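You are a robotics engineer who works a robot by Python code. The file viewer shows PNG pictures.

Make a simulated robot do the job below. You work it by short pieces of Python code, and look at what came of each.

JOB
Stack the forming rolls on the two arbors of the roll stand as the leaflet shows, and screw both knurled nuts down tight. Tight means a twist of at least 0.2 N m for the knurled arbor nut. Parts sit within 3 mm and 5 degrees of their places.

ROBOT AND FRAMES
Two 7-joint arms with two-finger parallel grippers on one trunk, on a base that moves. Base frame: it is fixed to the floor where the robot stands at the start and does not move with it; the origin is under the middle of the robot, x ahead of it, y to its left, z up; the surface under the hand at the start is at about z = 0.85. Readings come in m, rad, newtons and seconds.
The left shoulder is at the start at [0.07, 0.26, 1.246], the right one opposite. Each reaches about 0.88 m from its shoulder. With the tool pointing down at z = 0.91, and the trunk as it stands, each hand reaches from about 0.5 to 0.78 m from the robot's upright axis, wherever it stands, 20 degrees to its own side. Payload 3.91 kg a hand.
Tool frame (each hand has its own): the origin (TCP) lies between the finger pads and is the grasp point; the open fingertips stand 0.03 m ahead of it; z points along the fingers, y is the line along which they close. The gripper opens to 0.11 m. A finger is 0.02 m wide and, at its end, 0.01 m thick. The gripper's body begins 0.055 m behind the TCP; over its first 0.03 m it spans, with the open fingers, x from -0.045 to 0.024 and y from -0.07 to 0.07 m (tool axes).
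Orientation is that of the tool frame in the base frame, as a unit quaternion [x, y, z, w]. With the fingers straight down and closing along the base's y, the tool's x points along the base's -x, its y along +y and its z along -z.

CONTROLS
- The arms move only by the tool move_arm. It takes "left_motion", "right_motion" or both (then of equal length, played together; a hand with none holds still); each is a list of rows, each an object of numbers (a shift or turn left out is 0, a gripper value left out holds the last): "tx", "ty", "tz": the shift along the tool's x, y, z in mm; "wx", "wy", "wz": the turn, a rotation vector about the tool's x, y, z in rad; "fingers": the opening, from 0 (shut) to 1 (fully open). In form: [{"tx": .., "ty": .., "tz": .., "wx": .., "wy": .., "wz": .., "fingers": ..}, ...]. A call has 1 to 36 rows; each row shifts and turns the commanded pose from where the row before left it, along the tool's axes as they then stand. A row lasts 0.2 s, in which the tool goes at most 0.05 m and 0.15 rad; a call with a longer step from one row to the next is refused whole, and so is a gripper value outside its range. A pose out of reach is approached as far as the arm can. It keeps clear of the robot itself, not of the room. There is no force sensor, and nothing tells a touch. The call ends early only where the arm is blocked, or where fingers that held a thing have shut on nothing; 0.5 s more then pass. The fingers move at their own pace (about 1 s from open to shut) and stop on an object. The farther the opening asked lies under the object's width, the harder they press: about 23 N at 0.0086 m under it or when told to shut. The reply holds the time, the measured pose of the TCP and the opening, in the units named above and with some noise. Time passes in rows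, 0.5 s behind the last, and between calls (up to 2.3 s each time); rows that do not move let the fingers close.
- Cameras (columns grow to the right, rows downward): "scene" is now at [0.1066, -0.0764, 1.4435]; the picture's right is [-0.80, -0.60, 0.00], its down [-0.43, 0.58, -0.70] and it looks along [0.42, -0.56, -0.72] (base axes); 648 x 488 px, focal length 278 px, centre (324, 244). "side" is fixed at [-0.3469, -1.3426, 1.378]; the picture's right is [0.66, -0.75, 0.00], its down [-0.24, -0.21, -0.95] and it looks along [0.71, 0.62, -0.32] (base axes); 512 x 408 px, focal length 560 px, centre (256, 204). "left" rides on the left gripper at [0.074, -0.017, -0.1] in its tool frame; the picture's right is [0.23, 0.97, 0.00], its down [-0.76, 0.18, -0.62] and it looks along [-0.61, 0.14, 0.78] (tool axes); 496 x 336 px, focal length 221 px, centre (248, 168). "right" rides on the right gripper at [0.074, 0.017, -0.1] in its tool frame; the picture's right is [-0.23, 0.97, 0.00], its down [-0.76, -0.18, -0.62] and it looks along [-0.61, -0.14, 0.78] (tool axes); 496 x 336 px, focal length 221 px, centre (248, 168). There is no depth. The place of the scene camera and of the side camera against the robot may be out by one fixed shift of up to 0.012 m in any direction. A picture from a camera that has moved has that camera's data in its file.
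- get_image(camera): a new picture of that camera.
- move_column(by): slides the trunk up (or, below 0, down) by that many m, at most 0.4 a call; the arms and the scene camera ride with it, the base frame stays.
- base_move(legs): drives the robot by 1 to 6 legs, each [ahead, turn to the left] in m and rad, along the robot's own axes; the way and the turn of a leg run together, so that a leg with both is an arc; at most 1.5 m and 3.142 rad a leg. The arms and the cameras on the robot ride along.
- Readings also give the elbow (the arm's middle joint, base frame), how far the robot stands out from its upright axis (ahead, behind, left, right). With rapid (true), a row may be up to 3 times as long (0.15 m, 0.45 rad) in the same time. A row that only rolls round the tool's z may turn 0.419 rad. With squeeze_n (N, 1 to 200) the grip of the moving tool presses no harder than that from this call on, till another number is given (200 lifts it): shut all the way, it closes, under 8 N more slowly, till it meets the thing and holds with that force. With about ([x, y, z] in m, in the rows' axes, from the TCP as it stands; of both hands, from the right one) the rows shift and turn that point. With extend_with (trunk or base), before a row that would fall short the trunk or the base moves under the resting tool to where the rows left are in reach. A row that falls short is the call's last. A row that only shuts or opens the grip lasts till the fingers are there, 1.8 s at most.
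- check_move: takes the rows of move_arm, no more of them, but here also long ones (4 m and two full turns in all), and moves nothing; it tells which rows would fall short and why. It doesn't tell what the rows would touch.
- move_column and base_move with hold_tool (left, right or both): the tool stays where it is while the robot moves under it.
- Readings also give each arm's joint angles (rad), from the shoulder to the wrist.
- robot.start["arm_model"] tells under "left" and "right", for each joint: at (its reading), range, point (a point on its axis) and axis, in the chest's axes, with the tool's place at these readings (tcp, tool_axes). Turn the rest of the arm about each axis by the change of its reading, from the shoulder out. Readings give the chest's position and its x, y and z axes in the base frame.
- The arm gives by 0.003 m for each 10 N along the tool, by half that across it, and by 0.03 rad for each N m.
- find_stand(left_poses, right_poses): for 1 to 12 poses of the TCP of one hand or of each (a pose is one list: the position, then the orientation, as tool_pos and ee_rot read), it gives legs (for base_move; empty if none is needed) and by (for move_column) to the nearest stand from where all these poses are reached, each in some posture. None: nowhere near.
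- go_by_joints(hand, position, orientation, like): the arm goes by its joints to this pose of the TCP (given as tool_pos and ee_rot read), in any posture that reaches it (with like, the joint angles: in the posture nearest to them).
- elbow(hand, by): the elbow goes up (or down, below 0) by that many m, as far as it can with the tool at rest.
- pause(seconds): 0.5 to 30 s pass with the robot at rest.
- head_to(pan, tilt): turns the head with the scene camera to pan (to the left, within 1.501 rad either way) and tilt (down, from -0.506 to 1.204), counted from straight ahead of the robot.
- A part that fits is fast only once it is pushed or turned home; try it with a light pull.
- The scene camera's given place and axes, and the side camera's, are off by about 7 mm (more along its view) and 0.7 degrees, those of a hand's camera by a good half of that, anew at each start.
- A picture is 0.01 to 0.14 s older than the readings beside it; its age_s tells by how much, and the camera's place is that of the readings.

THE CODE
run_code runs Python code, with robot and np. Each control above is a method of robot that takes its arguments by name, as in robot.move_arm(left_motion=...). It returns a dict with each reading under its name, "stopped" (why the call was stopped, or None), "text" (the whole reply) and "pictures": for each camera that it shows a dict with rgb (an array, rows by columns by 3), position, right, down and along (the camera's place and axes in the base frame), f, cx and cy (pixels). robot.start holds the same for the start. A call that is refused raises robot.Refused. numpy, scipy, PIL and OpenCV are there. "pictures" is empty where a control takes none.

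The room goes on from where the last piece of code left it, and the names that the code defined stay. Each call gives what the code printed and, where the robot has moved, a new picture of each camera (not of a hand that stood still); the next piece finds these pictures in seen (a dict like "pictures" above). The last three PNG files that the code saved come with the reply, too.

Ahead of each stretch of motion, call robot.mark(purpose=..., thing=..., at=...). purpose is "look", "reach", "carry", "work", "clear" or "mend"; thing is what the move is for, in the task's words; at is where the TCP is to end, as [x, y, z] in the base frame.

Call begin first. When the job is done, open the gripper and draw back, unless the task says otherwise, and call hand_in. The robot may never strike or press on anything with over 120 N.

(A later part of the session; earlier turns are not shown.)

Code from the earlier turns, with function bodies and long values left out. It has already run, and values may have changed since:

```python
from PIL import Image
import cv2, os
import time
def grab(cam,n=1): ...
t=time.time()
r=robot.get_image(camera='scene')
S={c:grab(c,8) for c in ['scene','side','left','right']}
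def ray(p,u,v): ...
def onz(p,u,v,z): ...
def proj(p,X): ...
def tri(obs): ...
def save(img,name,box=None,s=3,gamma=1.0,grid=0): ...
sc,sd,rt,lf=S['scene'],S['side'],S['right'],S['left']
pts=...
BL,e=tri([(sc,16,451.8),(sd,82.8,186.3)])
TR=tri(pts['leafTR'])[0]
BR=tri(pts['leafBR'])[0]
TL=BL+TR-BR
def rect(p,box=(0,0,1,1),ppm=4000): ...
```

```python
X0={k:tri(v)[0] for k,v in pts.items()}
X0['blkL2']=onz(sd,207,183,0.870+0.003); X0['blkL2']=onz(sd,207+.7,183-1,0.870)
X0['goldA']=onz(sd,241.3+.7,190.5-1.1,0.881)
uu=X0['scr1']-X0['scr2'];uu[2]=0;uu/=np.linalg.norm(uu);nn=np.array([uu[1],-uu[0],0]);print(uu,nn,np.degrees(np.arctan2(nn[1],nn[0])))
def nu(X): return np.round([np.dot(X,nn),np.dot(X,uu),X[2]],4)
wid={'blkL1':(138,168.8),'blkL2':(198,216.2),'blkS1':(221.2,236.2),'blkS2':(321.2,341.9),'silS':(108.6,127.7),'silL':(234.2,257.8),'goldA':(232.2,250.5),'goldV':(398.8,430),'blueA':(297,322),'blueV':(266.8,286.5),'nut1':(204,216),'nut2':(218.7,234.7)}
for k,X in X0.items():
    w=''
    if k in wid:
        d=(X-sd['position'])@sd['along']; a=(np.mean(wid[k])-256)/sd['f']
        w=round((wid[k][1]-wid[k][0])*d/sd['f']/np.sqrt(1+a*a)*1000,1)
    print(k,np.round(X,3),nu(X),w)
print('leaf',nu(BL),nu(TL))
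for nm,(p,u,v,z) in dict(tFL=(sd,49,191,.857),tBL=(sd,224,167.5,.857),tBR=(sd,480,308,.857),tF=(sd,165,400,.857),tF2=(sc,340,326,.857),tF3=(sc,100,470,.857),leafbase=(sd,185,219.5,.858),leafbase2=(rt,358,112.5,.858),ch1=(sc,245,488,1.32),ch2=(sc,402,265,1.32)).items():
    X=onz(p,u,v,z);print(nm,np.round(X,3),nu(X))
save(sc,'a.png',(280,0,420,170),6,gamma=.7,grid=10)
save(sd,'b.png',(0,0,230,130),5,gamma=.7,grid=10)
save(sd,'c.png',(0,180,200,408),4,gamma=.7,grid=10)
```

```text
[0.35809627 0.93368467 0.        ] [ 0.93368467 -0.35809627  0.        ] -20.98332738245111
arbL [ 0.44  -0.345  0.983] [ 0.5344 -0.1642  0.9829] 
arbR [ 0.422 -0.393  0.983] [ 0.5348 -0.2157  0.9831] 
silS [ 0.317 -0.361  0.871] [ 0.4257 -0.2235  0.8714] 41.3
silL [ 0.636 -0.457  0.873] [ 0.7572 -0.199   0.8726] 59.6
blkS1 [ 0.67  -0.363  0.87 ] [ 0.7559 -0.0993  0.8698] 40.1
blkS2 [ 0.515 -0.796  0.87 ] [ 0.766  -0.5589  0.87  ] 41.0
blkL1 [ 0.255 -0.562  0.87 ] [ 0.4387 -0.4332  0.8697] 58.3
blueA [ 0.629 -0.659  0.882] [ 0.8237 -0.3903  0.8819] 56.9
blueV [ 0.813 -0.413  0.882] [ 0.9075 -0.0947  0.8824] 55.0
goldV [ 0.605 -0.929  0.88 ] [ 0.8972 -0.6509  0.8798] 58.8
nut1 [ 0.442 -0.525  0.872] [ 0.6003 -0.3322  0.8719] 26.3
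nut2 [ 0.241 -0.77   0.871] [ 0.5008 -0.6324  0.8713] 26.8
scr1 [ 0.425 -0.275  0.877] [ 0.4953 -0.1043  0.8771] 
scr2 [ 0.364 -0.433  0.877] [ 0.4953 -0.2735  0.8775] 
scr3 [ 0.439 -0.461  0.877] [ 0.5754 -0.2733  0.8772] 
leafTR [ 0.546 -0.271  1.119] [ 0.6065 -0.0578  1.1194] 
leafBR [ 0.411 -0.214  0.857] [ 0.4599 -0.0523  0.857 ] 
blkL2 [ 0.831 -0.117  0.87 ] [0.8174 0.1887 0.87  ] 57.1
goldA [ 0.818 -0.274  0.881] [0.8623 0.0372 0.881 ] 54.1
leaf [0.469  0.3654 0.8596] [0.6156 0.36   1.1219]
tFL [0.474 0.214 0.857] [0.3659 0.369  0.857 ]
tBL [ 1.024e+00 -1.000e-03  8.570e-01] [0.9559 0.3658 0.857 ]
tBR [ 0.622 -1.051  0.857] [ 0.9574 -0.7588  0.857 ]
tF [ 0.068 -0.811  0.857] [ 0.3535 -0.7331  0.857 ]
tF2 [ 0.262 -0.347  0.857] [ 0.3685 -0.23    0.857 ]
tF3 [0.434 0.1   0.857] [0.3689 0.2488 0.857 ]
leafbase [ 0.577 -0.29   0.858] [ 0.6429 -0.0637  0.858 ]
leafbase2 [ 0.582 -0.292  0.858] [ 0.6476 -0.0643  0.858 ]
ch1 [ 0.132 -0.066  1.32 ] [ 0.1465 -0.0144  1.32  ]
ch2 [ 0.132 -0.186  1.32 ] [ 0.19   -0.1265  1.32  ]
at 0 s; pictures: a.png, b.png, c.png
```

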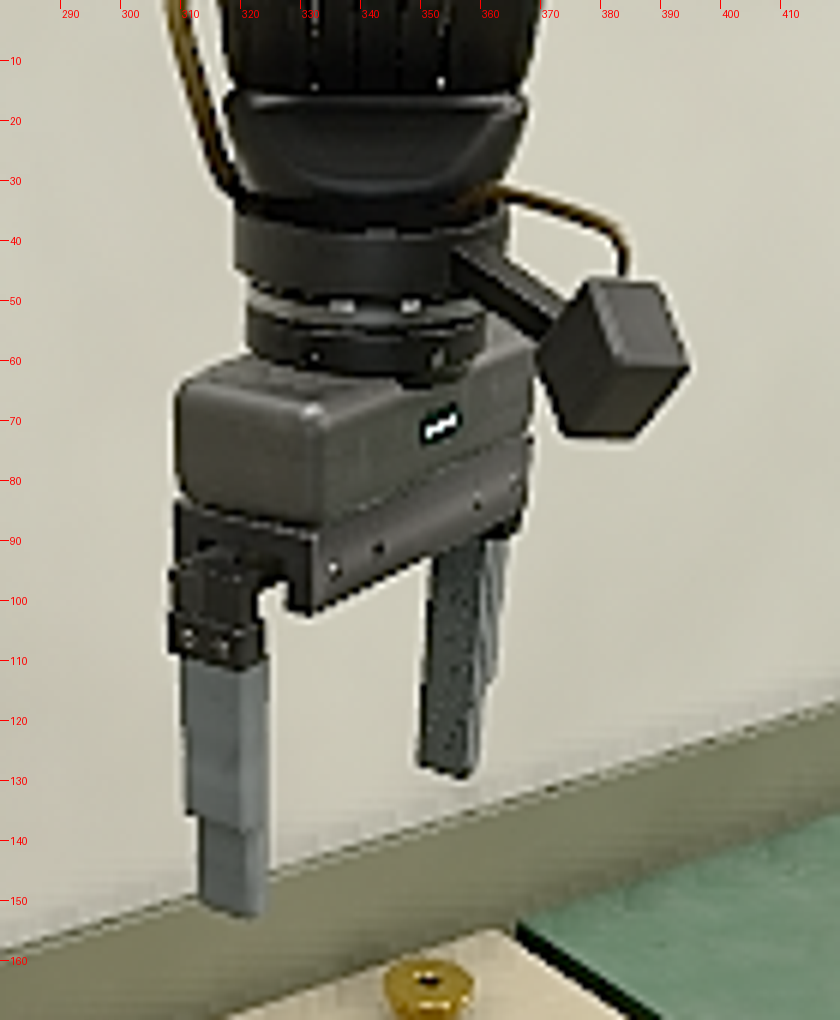

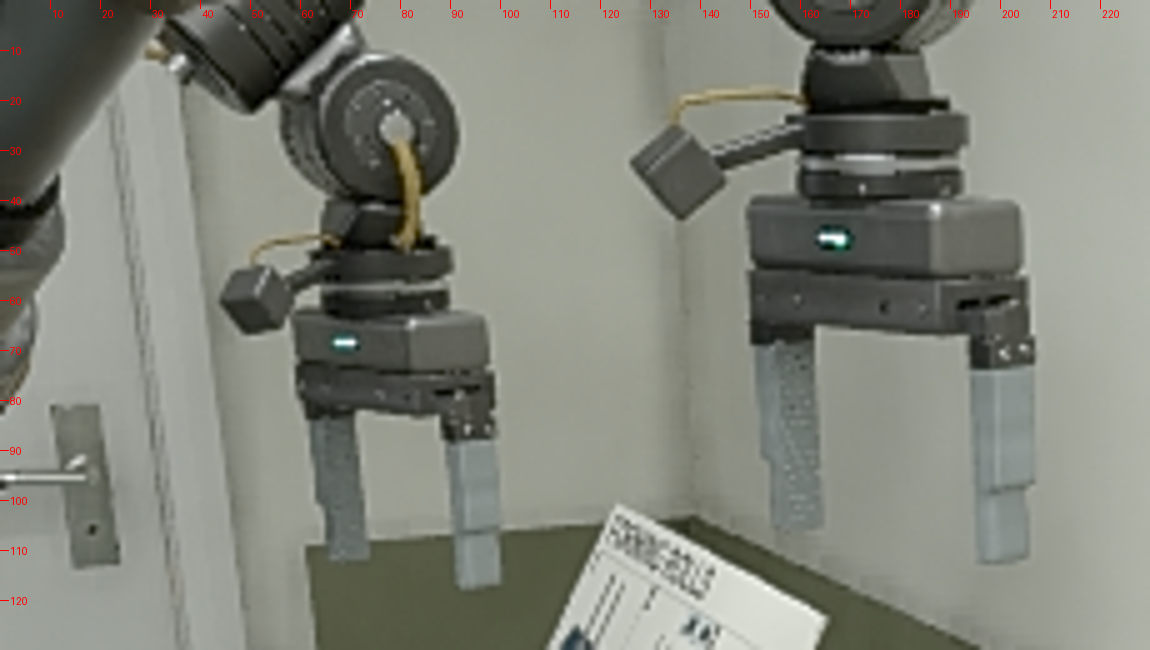

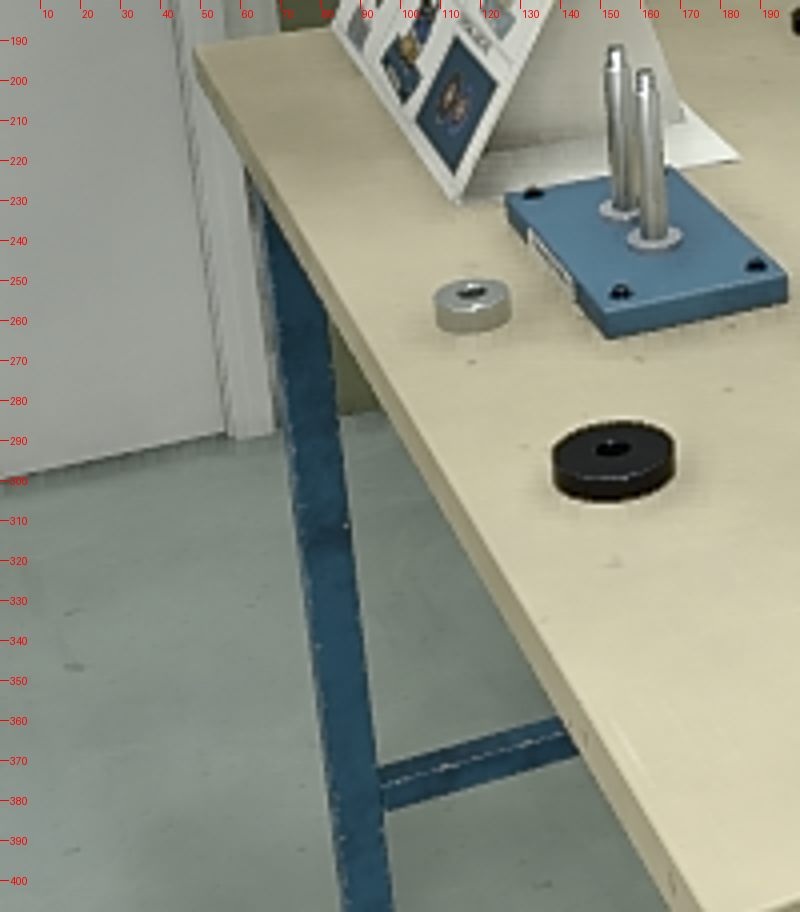

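```python
from scipy.spatial.transform import Rotation as Rot
from scipy.optimize import least_squares
AM=robot.start['arm_model']
def rodr(a,t):
    K=np.array([[0,-a[2],a[1]],[a[2],0,-a[0]],[-a[1],a[0],0]]);return np.eye(3)+np.sin(t)*K+(1-np.cos(t))*K@K
AMn={h:dict(at=np.array(AM[h]['at']),lo=np.array(AM[h]['range'])[:,0],hi=np.array(AM[h]['range'])[:,1],pt=np.array(AM[h]['point']),ax=np.array(AM[h]['axis'])/np.linalg.norm(AM[h]['axis'],axis=1)[:,None],tcp=np.array(AM[h]['tcp']),R=np.array(AM[h]['tool_axes']).T) for h in AM}
def fk(h,q):
    m=AMn[h];R=np.eye(3);t=np.zeros(3);P=[];A=[]
    for i in range(7):
        P.append(R@m['pt'][i]+t);A.append(R@m['ax'][i])
        Ri=rodr(m['ax'][i],q[i]-m['at'][i]);t=t+R@(m['pt'][i]-Ri@m['pt'][i]);R=R@Ri
    return R@m['tcp']+t,R@m['R'],np.array(P),np.array(A)
def ik(h,p,R,q0,it=60,marg=0.04,cen=0.0):
    m=AMn[h];q=np.array(q0,float);mid=(m['lo']+m['hi'])/2;hw=(m['hi']-m['lo'])/2
    for k in range(it):
        pp,RR,P,A=fk(h,q)
        e=np.r_[p-pp,0.3*Rot.from_matrix(R@RR.T).as_rotvec()]
        if np.linalg.norm(e)<2e-4 and (cen==0 or k>it//2): break
        J=np.r_[np.cross(A,pp-P).T,0.3*A.T]
        w=np.ones(7)
        for _ in range(3):
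            Jw=J*w;Ji=Jw.T@np.linalg.inv(Jw@Jw.T+1e-4*np.eye(6));dq=Ji@e
            if cen and k<it//2: dq+=w*((np.eye(7)-Ji@Jw)@(-cen*w*((q-mid)/hw)**5))
            bad=((q>=m['hi']-marg-1e-6)&(dq>0))|((q<=m['lo']+marg+1e-6)&(dq<0))
            if not bad.any():break
            w[bad]=0
        dq*=min(1,0.4/(np.abs(dq).max()+1e-9))
        q=np.clip(q+dq,m['lo']+marg,m['hi']-marg)
    pp,RR,P,A=fk(h,q)
    return q,np.linalg.norm(np.r_[p-pp,0.3*Rot.from_matrix(R@RR.T).as_rotvec()])
for h in AMn:
    p,R,P,A=fk(h,np.zeros(7));print(h,np.round(p,3));print(np.round(np.c_[P,A],3));print(np.round(R,2))
print(robot.find_stand(right_poses=[list(X0[k]+[0,0,.02])+[0,1,0,0] for k in ['goldV','blueA','silL','blkS1','blkS2','nut2','arbR','arbL','blkL1']])['text'])
print(robot.find_stand(left_poses=[list(X0[k]+[0,0,.02])+[0,1,0,0] for k in ['blkL2','goldA','blueV','arbL']])['text'])
print(robot.find_stand(left_poses=[list(X0[k]+[0,0,.02])+[0,1,0,0] for k in ['blkL2','goldA','blueV','arbL']],right_poses=[list(X0[k]+[0,0,.02])+[0,1,0,0] for k in ['goldV','blueA','silL','blkS1','blkS2','nut2','arbR','arbL','blkL1']])['text'])
```

```text
left [ 0.07   0.26  -0.878]
[[ 0.07   0.188  0.     0.    -1.     0.   ]
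 [ 0.07   0.26  -0.     1.    -0.     0.   ]
 [ 0.07   0.26  -0.114 -0.     0.     1.   ]
 [ 0.101  0.26  -0.378 -0.    -1.     0.   ]
 [ 0.07   0.26  -0.611  1.    -0.     0.   ]
 [ 0.07   0.26  -0.688 -0.    -1.     0.   ]
 [ 0.07   0.26  -0.743 -0.     0.     1.   ]]
[[-1. -0.  0.]
 [-0.  1. -0.]
 [-0. -0. -1.]]
right [ 0.07  -0.26  -0.878]
[[ 0.07  -0.188  0.     0.    -1.     0.   ]
 [ 0.07  -0.26   0.    -1.    -0.    -0.   ]
 [ 0.07  -0.26  -0.113  0.    -0.    -1.   ]
 [ 0.101 -0.26  -0.378  0.    -1.     0.   ]
 [ 0.07  -0.26  -0.61  -1.    -0.    -0.   ]
 [ 0.07  -0.26  -0.688  0.    -1.     0.   ]
 [ 0.07  -0.26  -0.743  0.    -0.    -1.   ]]
[[-1.  0.  0.]
 [ 0.  1. -0.]
 [-0. -0. -1.]]
legs: None
by: None
legs: [[0.0, -0.785], [0.3182, 0.0], [0.0, 0.262]]
by: -0.1
legs: None
by: None
at 0 s; pictures: scene, side
```

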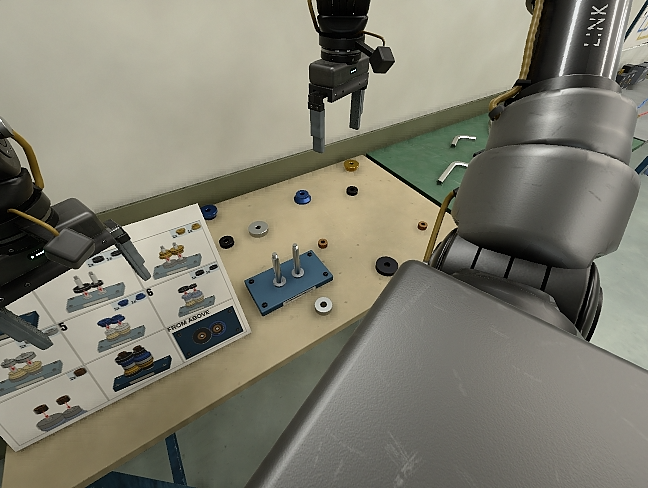

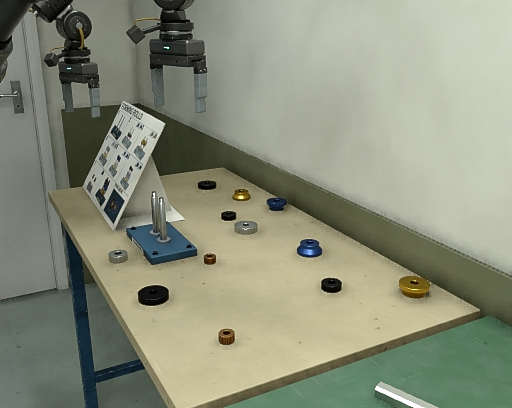

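```python
st=robot.start
def pose(r,h): return np.array(r[h+'_tool_pos'],float),Rot.from_quat(r[h+'_ee_rot']).as_matrix()
for h in ['right','left']:
    p,R=pose(st,h)
    for y in (-.06,.06):
        X=p+R@[0,y,.03];print(h,y,'side',np.round(proj(sd,X),1),'scene',np.round(proj(sc,X),1))
from PIL import ImageDraw
def overlay(p,name,curves,box=None,s=3,gamma=.8,grid=0):
    save(p,name,box,s,gamma,grid)
    im=Image.open(name);d=ImageDraw.Draw(im);b=box or (0,0)
    for c in curves:
        col=(255,0,0)
        if isinstance(c,tuple): c,col=c
        c=np.atleast_2d(c)
        uv=((proj(p,c) if c.shape[1]==3 else c)-[b[0],b[1]])*s
        for u,v in uv: d.ellipse([u-1.2,v-1.2,u+1.2,v+1.2],fill=col)
    im.save(name)
def fingerpts(p,R,g):
    L=[]
    for sy in(-1,1):
        for x in(-.01,.01):
            for y in (g/2,g/2+.01):
                for z in np.linspace(0.0,.03,7): L.append(p+R@[x,sy*y,z])
    return np.array(L)
overlay(rt,'a.png',[fingerpts(*pose(st,'right'),.11)],(80,80,440,240),4,grid=10)
overlay(lf,'b.png',[fingerpts(*pose(st,'left'),.11)],(60,70,420,230),4,grid=10)
overlay(sc,'c.png',[fingerpts(*pose(st,'left'),.11),fingerpts(*pose(st,'right'),.11)],(0,100,380,360),4,grid=10)
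print(st['right_tool_pos'],st['right_ee_rot'],st['right_joint angles'])
```

```text
right -0.06 side [201.7 112.2] scene [352.9 131.9]
right 0.06 side [161.  105.6] scene [316.9 155.2]
left -0.06 side [ 97.  117.7] scene [142.4 281.4]
left 0.06 side [ 70.9 112.4] scene [ 44.2 348.1]
[0.3932, -0.5012, 1.226] [0.001, 1.0, 0.0, 0.0] [-0.183, 2.297, 0.298, 1.89, -1.356, 0.686, 2.149]
at 0 s; pictures: a.png, b.png, c.png
```

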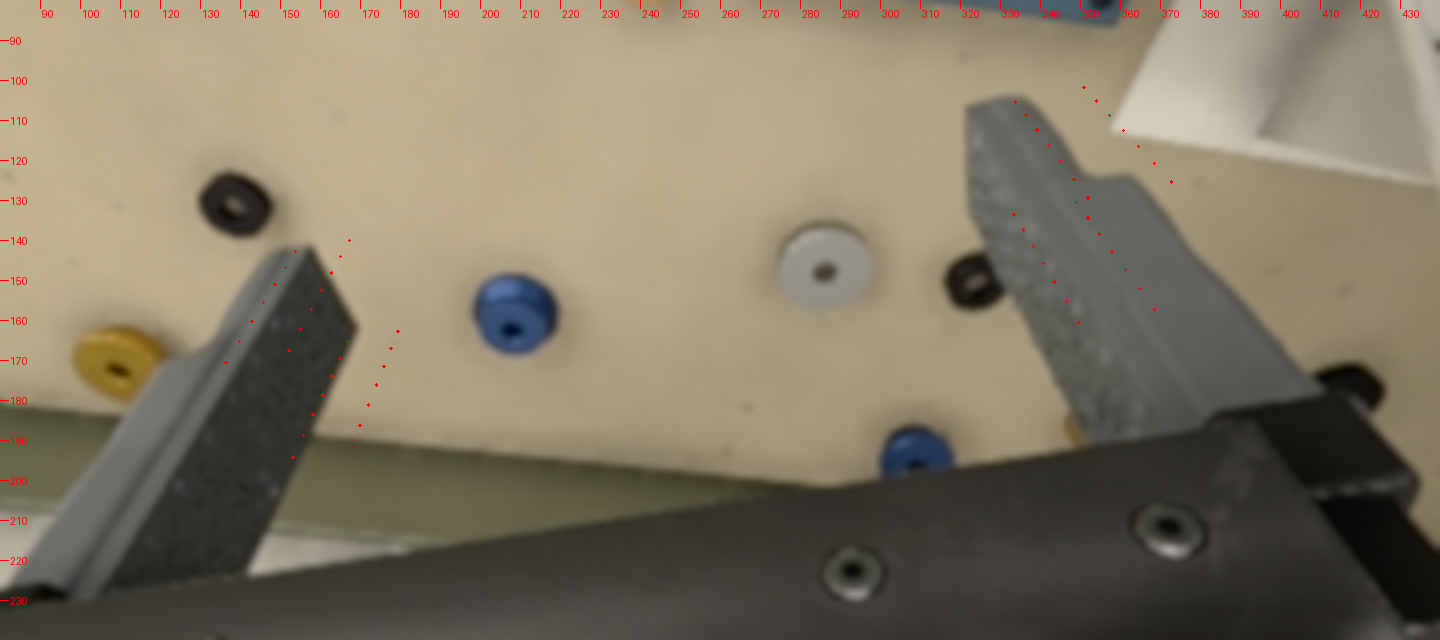

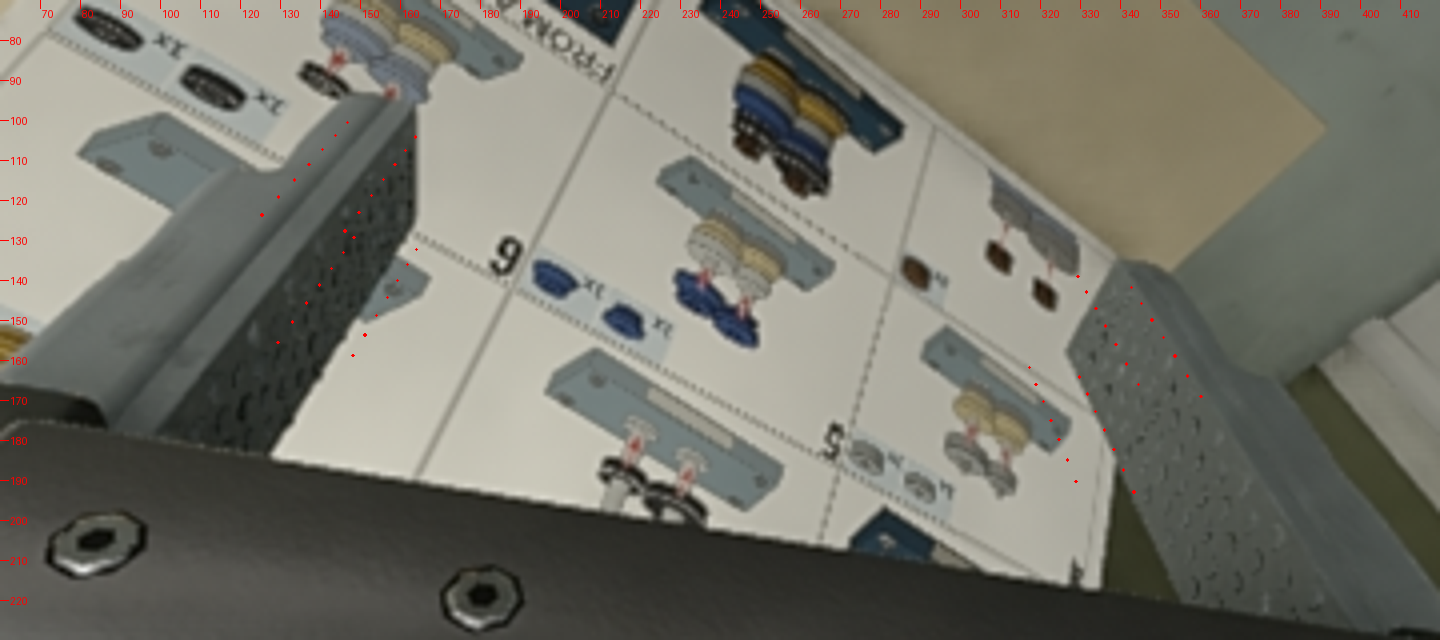

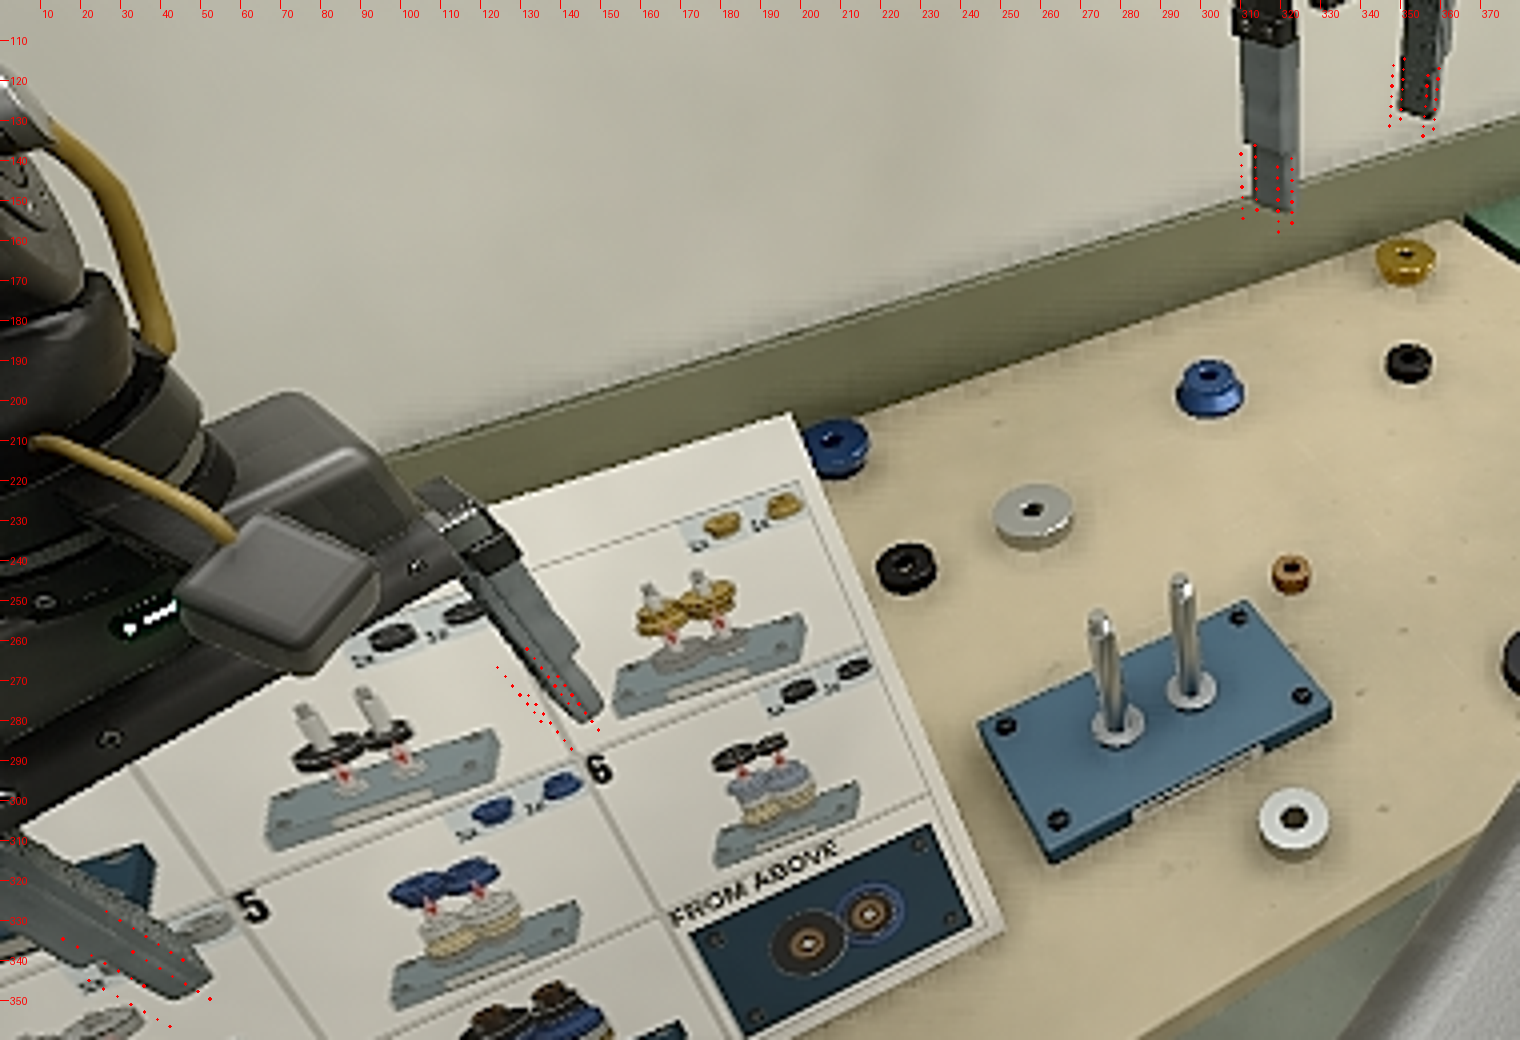

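```python
def grab(cam,n=4):
    L=[robot.get_image(camera=cam)['pictures'][cam] for i in range(n)]
    p=dict(L[-1]);p['cam']=cam
    for k in ['rgb','position','right','down','along']: p[k]=np.mean([np.asarray(l[k],float) for l in L],0)
    p['sd']=np.std([l['position'] for l in L],0),np.std([l['along'] for l in L],0)
    return p
for c in ['right','left','scene','side']:
    S[c]=grab(c,8);print(c,S[c]['sd'],S[c]['position'])
sc,sd,rt,lf=S['scene'],S['side'],S['right'],S['left']
print(robot.get_image(camera='right').keys())
def tiles(items,name,half=20,s=12,gamma=.7,cols=3):
    ims=[]
    for p,u,v in items:
        u=int(u);v=int(v);save(p,'_t.bmp',(u-half,v-half,u+half,v+half),s,gamma,5 if half<=20 else 10);ims.append(Image.open('_t.bmp').copy())
    w=ims[0].width;rows=(len(ims)+cols-1)//cols
    I=Image.new('RGB',(w*cols,w*rows))
    for i,m in enumerate(ims): I.paste(m,((i%cols)*w,(i//cols)*w))
    I.save(name)
tiles([(rt,160,150),(rt,325,120),(lf,160,110),(lf,335,145)],'a.png',cols=2)
tiles([(sc,318,148),(sc,354,125),(sc,144,275),(sc,42,342),(sd,200,108),(sd,160,102),(sd,96,113),(sd,70,108)],'b.png',half=12,s=15,cols=4)
```

```text
right (array([0.00000000e+00, 5.55111512e-17, 2.22044605e-16]), array([0.00000000e+00, 0.00000000e+00, 1.11022302e-16])) [ 0.3188 -0.4848  1.3249]
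left (array([5.55111512e-17, 0.00000000e+00, 2.22044605e-16]), array([1.11022302e-16, 0.00000000e+00, 0.00000000e+00])) [ 0.38   -0.0706  1.2544]
scene (array([1.38777878e-17, 1.38777878e-17, 0.00000000e+00]), array([5.55111512e-17, 1.11022302e-16, 1.11022302e-16])) [ 0.1066 -0.0764  1.4435]
side (array([0., 0., 0.]), array([0.00000000e+00, 1.11022302e-16, 0.00000000e+00])) [-0.3469 -1.3426  1.378 ]
dict_keys(['stopped', 'text', 'taken', 'pictures'])
at 0 s; pictures: a.png, b.png
```

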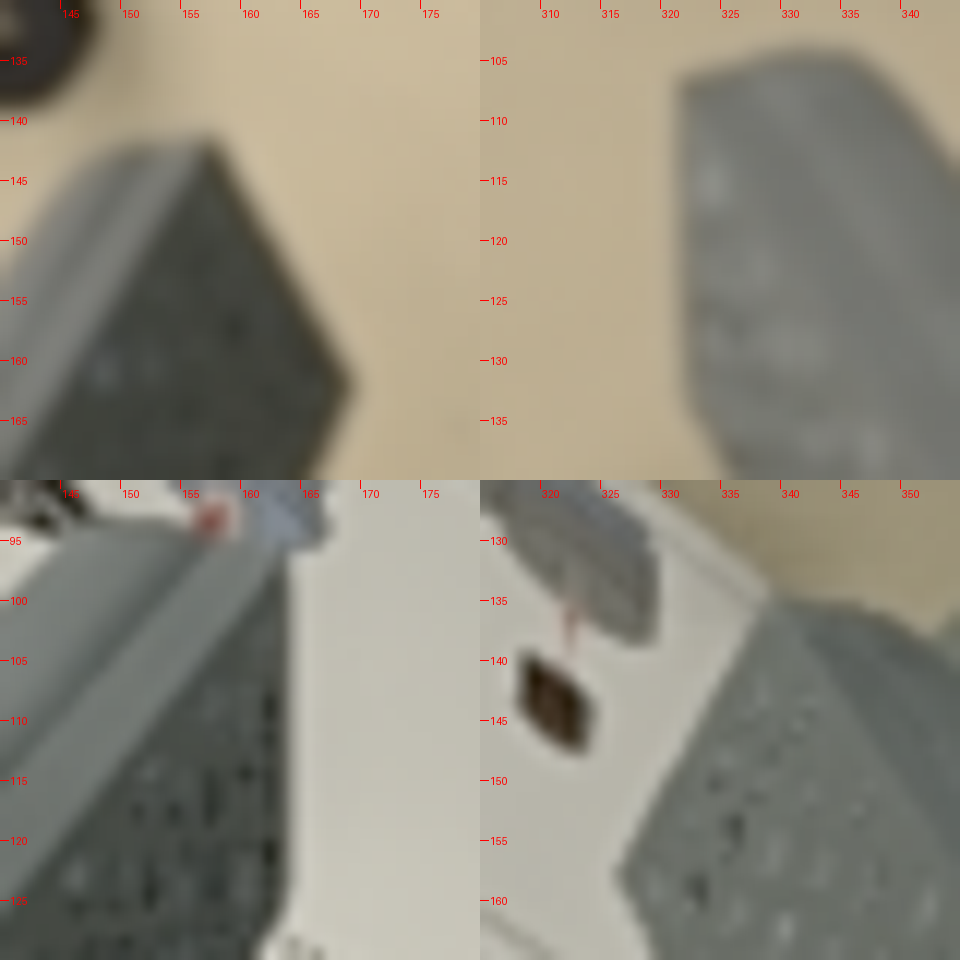

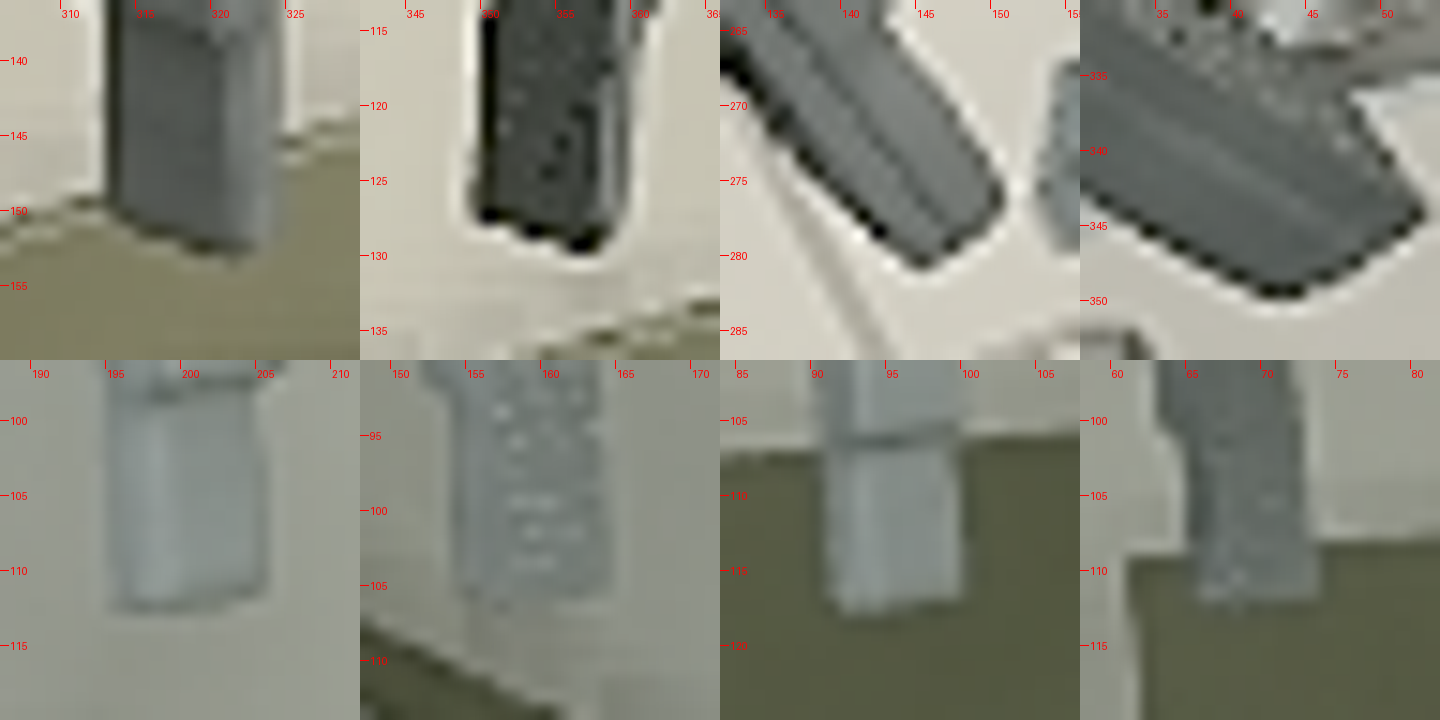

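```python
def mount(h):
    s=1 if h=='right' else -1
    a=np.radians(13.085);r=np.array([-s*np.sin(a),np.cos(a),0]);c=0.7818;sn=np.sqrt(1-c*c)
    al=np.array([-sn*np.cos(a),-s*sn*np.sin(a),c]);d=np.cross(al,r)
    return np.array([0.074,s*0.0172,-0.1]),np.c_[r,d,al]
def camR(p):
    U,_,Vt=np.linalg.svd(np.c_[p['right'],p['down'],p['along']]);return U@Vt
def toolof(p,h=None):
    h=h or p['cam'];t,M=mount(h);R=camR(p)@M.T
    return np.array(p['position'])-R@t,R
CAL={c:np.zeros(6) for c in ['scene','side','left','right']}
def cal(p,c=None):
    c=CAL[p['cam']] if c is None else c
    if '_R' not in p: p['_R']=camR(p)
    R0=p['_R'];R=R0@Rot.from_rotvec(c[3:]).as_matrix()
    q=dict(p);q['position']=np.array(p['position'])+R0@c[:3];q['right'],q['down'],q['along']=R.T
    return q
OBS=[] # (pic,name or xyz,u,v,sigma)
old={id(v[0][0]):'scene' for v in pts.values()}
for k,v in pts.items():
    OBS.append((sc,k,v[0][1],v[0][2],.4));OBS.append((sd,k,v[1][1],v[1][2],.4))
for k,(x,y) in dict(scr2=(707,62),scr1=(1034,118),scr3=(674,234),scr4=(964,277),arbR=(851,222),arbL=(967,238),nut1=(563.5,263.5),blkS2=(204,461),blueA=(448,568),silL=(722,518),goldV=(103,604),blueV=(802,685),blkS1=(854,528)).items():
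    OBS.append((rt,k,80+x/3.5,y/3.5,.6))
OBS.append((sc,'scr4',251.3,281.4,.4))
OBS.append((lf,'scr4',253/3,125/3,.7));OBS.append((lf,'silL',30/3,308/3,.6))
OBS.append((rt,'leafBR',80+1157/3.5,41/3.5,1))
OBS.append((lf,'tFL',1174/3,306/3,.7));OBS.append((sd,'tFL',48.5,191.3,.7))
OBS.append((sd,'blkL2',207,183,.5));OBS.append((sd,'goldA',241.3,190.5,.5))
def known(pic,hpic,loc,u,v,s):
    p,R=toolof(hpic);OBS.append((pic,p+R@np.array(loc),u,v,s))
known(rt,rt,(.01,-.055,.03),157.7,141,.5);known(rt,rt,(-.01,-.055,.03),169.8,162,.5);known(rt,rt,(.01,.055,.03),321.3,106.3,.5);known(rt,rt,(-.01,.055,.03),322,133.3,.7)
known(lf,lf,(.01,-.055,.03),164,96,.7);known(lf,lf,(-.01,-.055,.03),164.2,124.5,.7);known(lf,lf,(.01,.055,.03),339,134.8,.5);known(lf,lf,(-.01,.055,.03),326.2,157.7,.5)
known(sd,rt,(0,-.06,.03),200.5,112,.5);known(sd,rt,(0,.06,.03),159.6,105.6,.5);known(sd,lf,(0,-.06,.03),95.8,117.2,.5);known(sd,lf,(0,.06,.03),69.8,111.7,.5)
known(sc,rt,(-.01,-.055,.03),349.3,127.5,.6);known(sc,rt,(.01,-.055,.03),357.5,130.2,.6);known(sc,lf,(.01,-.055,.03),145.3,281.3,.8);known(sc,lf,(.01,.055,.03),53.3,344.3,.8)
PT={k:v.copy() for k,v in X0.items()};PT['scr4']=np.array([.5,-.3,.877]);PT['tFL']=np.array([.474,.214,.857])
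EXTRA=[lambda P:[(P['blkL2'][2]-P['blkL1'][2])/.0003,(P['goldA'][2]-P['goldV'][2])/.0003,(P['blkS1'][2]-P['blkL1'][2])/.0005,(P['blkS2'][2]-P['blkL1'][2])/.0005,(P['arbL'][2]-P['arbR'][2])/.0001,(P['blueA'][2]-P['blueV'][2])/.0005,(P['silS'][2]-P['silL'][2])/.0005,(P['nut1'][2]-P['nut2'][2])/.0003]]
PRI={'scene':(.008,.012),'side':(.008,.012),'left':(.004,.007),'right':(.004,.007)}
def BA(verbose=True,thr=2.5):
    names=sorted({o[1] for o in OBS if isinstance(o[1],str)});cams=list(CAL)
    x0=np.r_[np.concatenate([CAL[c] for c in cams]),np.concatenate([PT[n] for n in names])]
    def un(x): return {c:x[6*i:6*i+6] for i,c in enumerate(cams)},{n:x[24+3*i:27+3*i] for i,n in enumerate(names)}
    def res(x):
        C,P=un(x);r=[];cache={}
        for pic,n,u,v,s in OBS:
            if id(pic) not in cache: cache[id(pic)]=cal(pic,C[pic['cam']])
            r+=list((proj(cache[id(pic)],P[n] if isinstance(n,str) else n)-[u,v])/s)
        for c in cams: r+=list(C[c][:3]/PRI[c][0])+list(C[c][3:]/PRI[c][1])
        for f in EXTRA: r+=list(f(P))
        return np.array(r)
    s=least_squares(res,x0,x_scale=.001,loss='soft_l1',f_scale=2.);C,P=un(s.x);CAL.update(C);PT.update(P)
    sdv=np.sqrt(np.diag(np.linalg.inv(s.jac.T@s.jac)));Cs,Ps=un(sdv)
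    print('rms',np.sqrt(np.mean(s.fun**2)))
    for c in cams: print(c,np.round(C[c]*1000,1),np.round(Cs[c]*1000,1))
    for n in names:
        if verbose is True or (verbose and n in verbose): print(n,np.round(P[n],4),nu(P[n]),np.round(Ps[n]*1000,1))
    for i,o in enumerate(OBS):
        if np.abs(s.fun[2*i:2*i+2]).max()>thr: print('big',i,o[0]['cam'],o[1],np.round(s.fun[2*i:2*i+2]*o[4],1))
np.set_printoptions(suppress=True,linewidth=160)
BA()
```

```text
rms 0.5518620950949603
scene [-4.3  6.1  1.7 -3.2  2.   0. ] [2.3 1.6 0.9 2.4 3.7 1.9]
side [ 4.   0.  -0.  -1.5 -0.7  0.1] [2.5 2.4 4.  2.  2.1 2.1]
left [-3.3  2.1  8.2 -3.6  1.7 -4.6] [0.5 0.7 0.5 4.7 2.6 2.7]
right [ 5.9 -1.8 -1.4 -8.3  2.3 -0.5] [0.5 0.5 0.5 2.8 2.9 2. ]
arbL [ 0.4434 -0.3415  0.9766] [ 0.5363 -0.1601  0.9766] [0.9 0.8 0.9]
arbR [ 0.4255 -0.3898  0.9766] [ 0.5368 -0.2116  0.9766] [0.9 0.8 0.9]
blkL1 [ 0.2571 -0.558   0.8625] [ 0.4399 -0.4289  0.8625] [1.2 1.4 1.2]
blkL2 [ 0.8339 -0.1136  0.8625] [0.8193 0.1925 0.8625] [5.3 5.2 1.3]
blkS1 [ 0.6739 -0.3607  0.8625] [ 0.7583 -0.0955  0.8625] [1.8 1.3 1.3]
blkS2 [ 0.5184 -0.7946  0.8624] [ 0.7686 -0.5563  0.8624] [1.7 1.8 1.3]
blueA [ 0.6333 -0.6575  0.8742] [ 0.8268 -0.3871  0.8742] [1.8 1.6 1.5]
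blueV [ 0.8182 -0.4103  0.8742] [ 0.9109 -0.0901  0.8742] [2.2 1.6 1.5]
goldA [ 0.8256 -0.2684  0.872 ] [0.867 0.045 0.872] [5.3 4.8 1.7]
goldV [ 0.6087 -0.9286  0.872 ] [ 0.9009 -0.6491  0.872 ] [2.1 2.2 1.7]
leafBR [ 0.4129 -0.2087  0.8511] [ 0.4603 -0.047   0.8511] [1.2 1.  1.5]
leafTR [ 0.5499 -0.2678  1.1133] [ 0.6093 -0.0531  1.1133] [1.2 0.9 1. ]
nut1 [ 0.4453 -0.5222  0.8644] [ 0.6028 -0.3281  0.8644] [1.3 1.1 1.3]
nut2 [ 0.2432 -0.7677  0.8644] [ 0.502  -0.6297  0.8644] [1.6 1.7 1.3]
scr1 [ 0.4286 -0.2711  0.8702] [ 0.4972 -0.0996  0.8702] [1.1 1.  1.4]
scr2 [ 0.3678 -0.4297  0.8707] [ 0.4972 -0.2695  0.8707] [1.1 1.  1.4]
scr3 [ 0.4426 -0.4581  0.8703] [ 0.5773 -0.2692  0.8703] [1.2 1.1 1.4]
scr4 [ 0.5032 -0.2999  0.8694] [ 0.5772 -0.0998  0.8694] [1.3 1.  1.8]
silL [ 0.6399 -0.4542  0.8651] [ 0.7601 -0.195   0.8651] [1.6 1.2 1.2]
silS [ 0.3201 -0.357   0.8651] [ 0.4267 -0.2187  0.8651] [1.1 1.1 1.2]
tFL [0.4831 0.2274 0.848 ] [0.3696 0.3853 0.848 ] [2.4 3.8 3.6]
at 0 s; pictures: none, as the robot has not moved
```

```python
ANG=np.arctan2(nn[1],nn[0]);UP=np.array([0,0,1.])
def W(n,u,z): return n*nn+u*uu+z*UP
def Rg(tilt,psi):
    # tilt deg, psi deg from table normal (to the left): where the camera side / finger tips point
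    t=np.radians(tilt);a=ANG+np.radians(psi);f=np.array([np.cos(a),np.sin(a),0])
    z=np.sin(t)*f-np.cos(t)*UP;x=np.cos(t)*f+np.sin(t)*UP
    return np.c_[x,np.cross(z,x),z]
def boxd(P,c,Rb,hs):
    d=np.abs((P-c)@Rb)-hs
    return np.linalg.norm(np.maximum(d,0),axis=-1)+np.minimum(d.max(-1),0)
TB=np.c_[nn,uu,UP]
lb,lt=W(.461,.162,.851),W(.611,.162,1.114);ld=(lt-lb)/np.linalg.norm(lt-lb)
def envd(P):
    return dict(leaf=np.minimum.reduce([boxd(P,(lb+lt)/2,np.c_[ld,uu,np.cross(ld,uu)],[.152,.214,.002]),boxd(P,W(.6,.162,.91),TB,[.05,.17,.06]),boxd(P,W(.56,.162,.851),TB,[.09,.222,.002])]),wall=.965-P@nn)
def boxpts(lo,hi,st=.008):
    g=[np.linspace(a,b,max(2,int(np.ceil((b-a)/st))+1)) for a,b in zip(lo,hi)]
    G=np.stack(np.meshgrid(*g,indexing='ij'),-1);m=np.zeros(G.shape[:3],bool);m[[0,-1]]=1;m[:,[0,-1]]=1;m[:,:,[0,-1]]=1
    return G[m]
_gp={}
def grippts(h,g):
    k=(h,round(g,3))
    if k not in _gp:
        L=[boxpts([-.045,-.06,-.11],[.024,.06,-.055])]
        for s in(1,-1):
            L+= [boxpts([-.01,g/2,0],[.01,g/2+.01,.03],.004)*[1,s,1],boxpts([-.012,g/2,-.055],[.012,g/2+.015,.003],.005)*[1,s,1]]
        t,M=mount(h);L.append(t+boxpts([-.02,-.02,-.035],[.02,.02,.008])@M.T)
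        _gp[k]=np.concatenate(L)
    return _gp[k]
def armsph(h,q,ch):
    p,R,P,A=fk(h,q);S_=[];r=[]
    for a,b,rad,n in[(P[1],P[3],.06,9),(P[3],P[4],.048,7),(P[5],P[5],.052,1),(P[6],P[6],.04,1)]:
        for s in np.linspace(0,1,n): S_.append(a+(b-a)*s);r.append(rad)
    return np.array(S_)@ch[1].T+ch[0],np.array(r),ch[1]@p+ch[0],ch[1]@R
def clear(h,q,ch,g=.08):
    C,r,p,R=armsph(h,q,ch);G=p+grippts(h,g)@R.T
    a=envd(C);b=envd(G)
    d={k:min((a[k]-r).min(),b[k].min()) for k in a}
    d['table']=(C[:,2]-r-.98).min()
    d['chest']=(boxd(C[7:],ch[0]+ch[1]@[0,0,-.04],ch[1],[.135,.19,.115])-r[7:]).min()
    return d
def chest(n,u,hd,z=1.246): return W(n,u,z),Rot.from_euler('z',ANG+np.radians(hd)).as_matrix()
rng=np.random.default_rng(0)
def seeds(h,n): 
    m=AMn[h];return [m['at']]+[rng.uniform(m['lo'],m['hi'])*[1,1,1,1,.5,.5,.7] for i in range(n)]
def sols(h,p,R,ch,n=12,g=.08):
    out=[]
    for s in seeds(h,n):
        q,e=ik(h,ch[1].T@(p-ch[0]),ch[1].T@R,s,it=40)
        if e<1e-3: d=clear(h,q,ch,g);out.append((min(d.values()),q,d))
    return sorted(out,key=lambda x:-x[0])
def tcp_for(xy,zc,tilt,psi,dx=None):
    # lower fingertip corner at height zc; axis passes dx ahead of that corner
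    R=Rg(tilt,psi);a=ANG+np.radians(psi);f=np.array([np.cos(a),np.sin(a),0])
    if dx is None: dx=.01 if tilt<5 else .006
    c=np.array([xy[0],xy[1],zc])-dx*f
    return c-R@[-.01,0,.03],R
t=time.time()
for stand in [(.19,-.19,0,1.246),(.19,-.19,0,1.18)]:
    ch=chest(*stand);print(stand)
    for h,k,zc,tilt,psi in [('left','goldA',.865,0,-90),('left','goldA',.865,12,0),('left','blueV',.86,20,-10),('left','blkL2',.852,0,0),('right','goldV',.86,25,-15),('right','blueA',.866,0,0),('right','silL',.853,0,30),('right','blkS1',.852,0,30),('right','silS',.853,0,90),('left','silS',.853,0,-90),('right','nut2',.853,0,0),('left','arbL',.896,0,-90),('left','arbL',1.0,0,-90),('right','arbR',.896,25,60),('right','arbR',1.,25,60),('right','arbR',1.,0,90),('right','arbL',1.,0,90)]:
        so=sols(h,*tcp_for(PT[k],zc,tilt,psi),ch,8)
        print(h,k,tilt,len(so),(np.round(so[0][1],2),{a:round(b,3) for a,b in so[0][2].items()}) if so else None)
print(time.time()-t)
```

```text
(0.19, -0.19, 0, 1.246)
left goldA 0 6 (array([ 1.45,  0.1 , -1.7 ,  0.39, -1.41,  0.08, -2.83]), {'leaf': np.float64(0.026), 'wall': np.float64(0.038), 'table': np.float64(0.01), 'chest': np.float64(0.215)})
left goldA 12 4 (array([ 1.59,  0.33, -2.02,  1.13, -1.03,  0.05, -0.72]), {'leaf': np.float64(0.066), 'wall': np.float64(0.012), 'table': np.float64(0.008), 'chest': np.float64(0.24)})
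left blueV 20 6 (array([ 1.51,  0.06, -1.95,  0.87, -0.97, -0.03, -0.87]), {'leaf': np.float64(0.041), 'wall': np.float64(-0.008), 'table': np.float64(-0.002), 'chest': np.float64(0.214)})
left blkL2 0 3 (array([ 1.7 ,  0.47, -2.43,  1.12, -0.86,  0.43, -0.81]), {'leaf': np.float64(0.078), 'wall': np.float64(0.031), 'table': np.float64(-0.003), 'chest': np.float64(0.254)})
right goldV 25 5 (array([ 1.4 , -0.1 ,  1.64,  0.98,  1.02, -0.33,  1.04]), {'leaf': np.float64(0.335), 'wall': np.float64(0.021), 'table': np.float64(-0.006), 'chest': np.float64(0.209)})
right blueA 0 4 (array([ 1.76,  0.12, -2.53,  1.19, -0.72,  0.49, -0.37]), {'leaf': np.float64(0.314), 'wall': np.float64(0.023), 'table': np.float64(0.011), 'chest': np.float64(0.22)})
right silL 0 4 (array([ 1.47, -0.09, -1.79,  1.02, -1.34,  0.03, -0.97]), {'leaf': np.float64(0.121), 'wall': np.float64(0.091), 'table': np.float64(-0.002), 'chest': np.float64(0.2)})
right blkS1 0 0 None
right silS 0 0 None
left silS 0 5 (array([ 1.56, -0.36, -1.98,  2.17, -1.23, -0.23, -0.65]), {'leaf': np.float64(0.062), 'wall': np.float64(0.301), 'table': np.float64(-0.002), 'chest': np.float64(0.051)})
right nut2 0 8 (array([-1.02,  2.51, -0.25,  2.29, -0.09, -0.27, -0.64]), {'leaf': np.float64(0.482), 'wall': np.float64(0.348), 'table': np.float64(-0.002), 'chest': np.float64(0.255)})
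left arbL 0 4 (array([ 1.98, -0.2 , -2.29,  2.16, -0.7 , -0.04, -0.96]), {'leaf': np.float64(0.063), 'wall': np.float64(0.301), 'table': np.float64(0.041), 'chest': np.float64(0.159)})
left arbL 0 4 (array([ 2.01,  0.  , -1.86,  2.23, -1.08,  0.18, -0.94]), {'leaf': np.float64(0.063), 'wall': np.float64(0.298), 'table': np.float64(0.145), 'chest': np.float64(0.152)})
right arbR 25 0 None
right arbR 25 0 None
right arbR 0 1 (array([ 2.43, -0.27, -2.37,  2.22, -0.32,  0.22, -0.88]), {'leaf': np.float64(0.067), 'wall': np.float64(0.368), 'table': np.float64(0.145), 'chest': np.float64(0.149)})
right arbL 0 1 (array([ 1.8 , -0.11, -1.62,  2.05, -1.4 ,  0.17, -0.97]), {'leaf': np.float64(0.037), 'wall': np.float64(0.282), 'table': np.float64(0.145), 'chest': np.float64(0.152)})
(0.19, -0.19, 0, 1.18)
left goldA 0 3 (array([ 1.67, -0.26,  2.07,  0.77,  1.3 ,  0.4 , -0.55]), {'leaf': np.float64(0.027), 'wall': np.float64(0.038), 'table': np.float64(0.01), 'chest': np.float64(0.201)})
left goldA 12 4 (array([ 1.71,  0.35, -2.01,  1.21, -1.11,  0.1 , -0.68]), {'leaf': np.float64(0.044), 'wall': np.float64(0.012), 'table': np.float64(0.008), 'chest': np.float64(0.24)})
left blueV 20 4 (array([ 1.63,  0.09, -1.93,  0.97, -1.05,  0.01, -0.81]), {'leaf': np.float64(0.018), 'wall': np.float64(-0.008), 'table': np.float64(-0.002), 'chest': np.float64(0.217)})
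left blkL2 0 5 (array([ 1.76,  0.54, -2.2 ,  1.14, -1.14,  0.36, -0.94]), {'leaf': np.float64(0.05), 'wall': np.float64(0.031), 'table': np.float64(-0.003), 'chest': np.float64(0.258)})
right goldV 25 7 (array([ 1.86,  0.6 , -2.53,  1.21, -0.62,  0.12, -0.56]), {'leaf': np.float64(0.461), 'wall': np.float64(0.021), 'table': np.float64(-0.006), 'chest': np.float64(0.263)})
right blueA 0 5 (array([ 1.63,  0.26, -1.81,  1.06, -1.4 ,  0.16, -0.76]), {'leaf': np.float64(0.314), 'wall': np.float64(0.023), 'table': np.float64(0.011), 'chest': np.float64(0.232)})
right silL 0 1 (array([ 1.67, -0.09, -1.92,  1.16, -1.28,  0.23, -0.83]), {'leaf': np.float64(0.121), 'wall': np.float64(0.091), 'table': np.float64(-0.002), 'chest': np.float64(0.202)})
right blkS1 0 0 None
right silS 0 1 (array([ 2.01, -0.36, -2.1 ,  2.44, -0.8 , -0.19, -0.53]), {'leaf': np.float64(0.086), 'wall': np.float64(0.327), 'table': np.float64(-0.002), 'chest': np.float64(0.05)})
left silS 0 2 (array([ 1.79, -0.36, -1.87,  2.27, -1.15, -0.07, -0.56]), {'leaf': np.float64(0.077), 'wall': np.float64(0.308), 'table': np.float64(-0.002), 'chest': np.float64(0.05)})
right nut2 0 6 (array([ 1.61, -0.09,  1.75,  2.4 ,  1.42, -0.11, -0.72]), {'leaf': np.float64(0.34), 'wall': np.float64(0.266), 'table': np.float64(-0.002), 'chest': np.float64(0.215)})
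left arbL 0 1 (array([ 1.93, -0.02, -1.93,  2.21, -1.07,  0.08, -0.95]), {'leaf': np.float64(0.063), 'wall': np.float64(0.288), 'table': np.float64(0.041), 'chest': np.float64(0.158)})
left arbL 0 1 (array([ 2.13,  0.06, -1.75,  2.22, -1.11,  0.36, -0.94]), {'leaf': np.float64(0.063), 'wall': np.float64(0.322), 'table': np.float64(0.14), 'chest': np.float64(0.145)})
right arbR 25 2 (array([ 2.25, -0.19, -2.53,  2.47, -0.15, -0.55, -0.52]), {'leaf': np.float64(0.124), 'wall': np.float64(0.343), 'table': np.float64(0.03), 'chest': np.float64(0.115)})
right arbR 25 0 None
right arbR 0 0 None
right arbL 0 3 (array([ 2.  , -0.08, -1.59,  2.05, -1.32,  0.36, -0.97]), {'leaf': np.float64(0.037), 'wall': np.float64(0.305), 'table': np.float64(0.14), 'chest': np.float64(0.145)})
3.0816874504089355
at 0 s; pictures: none, as the robot has not moved
```

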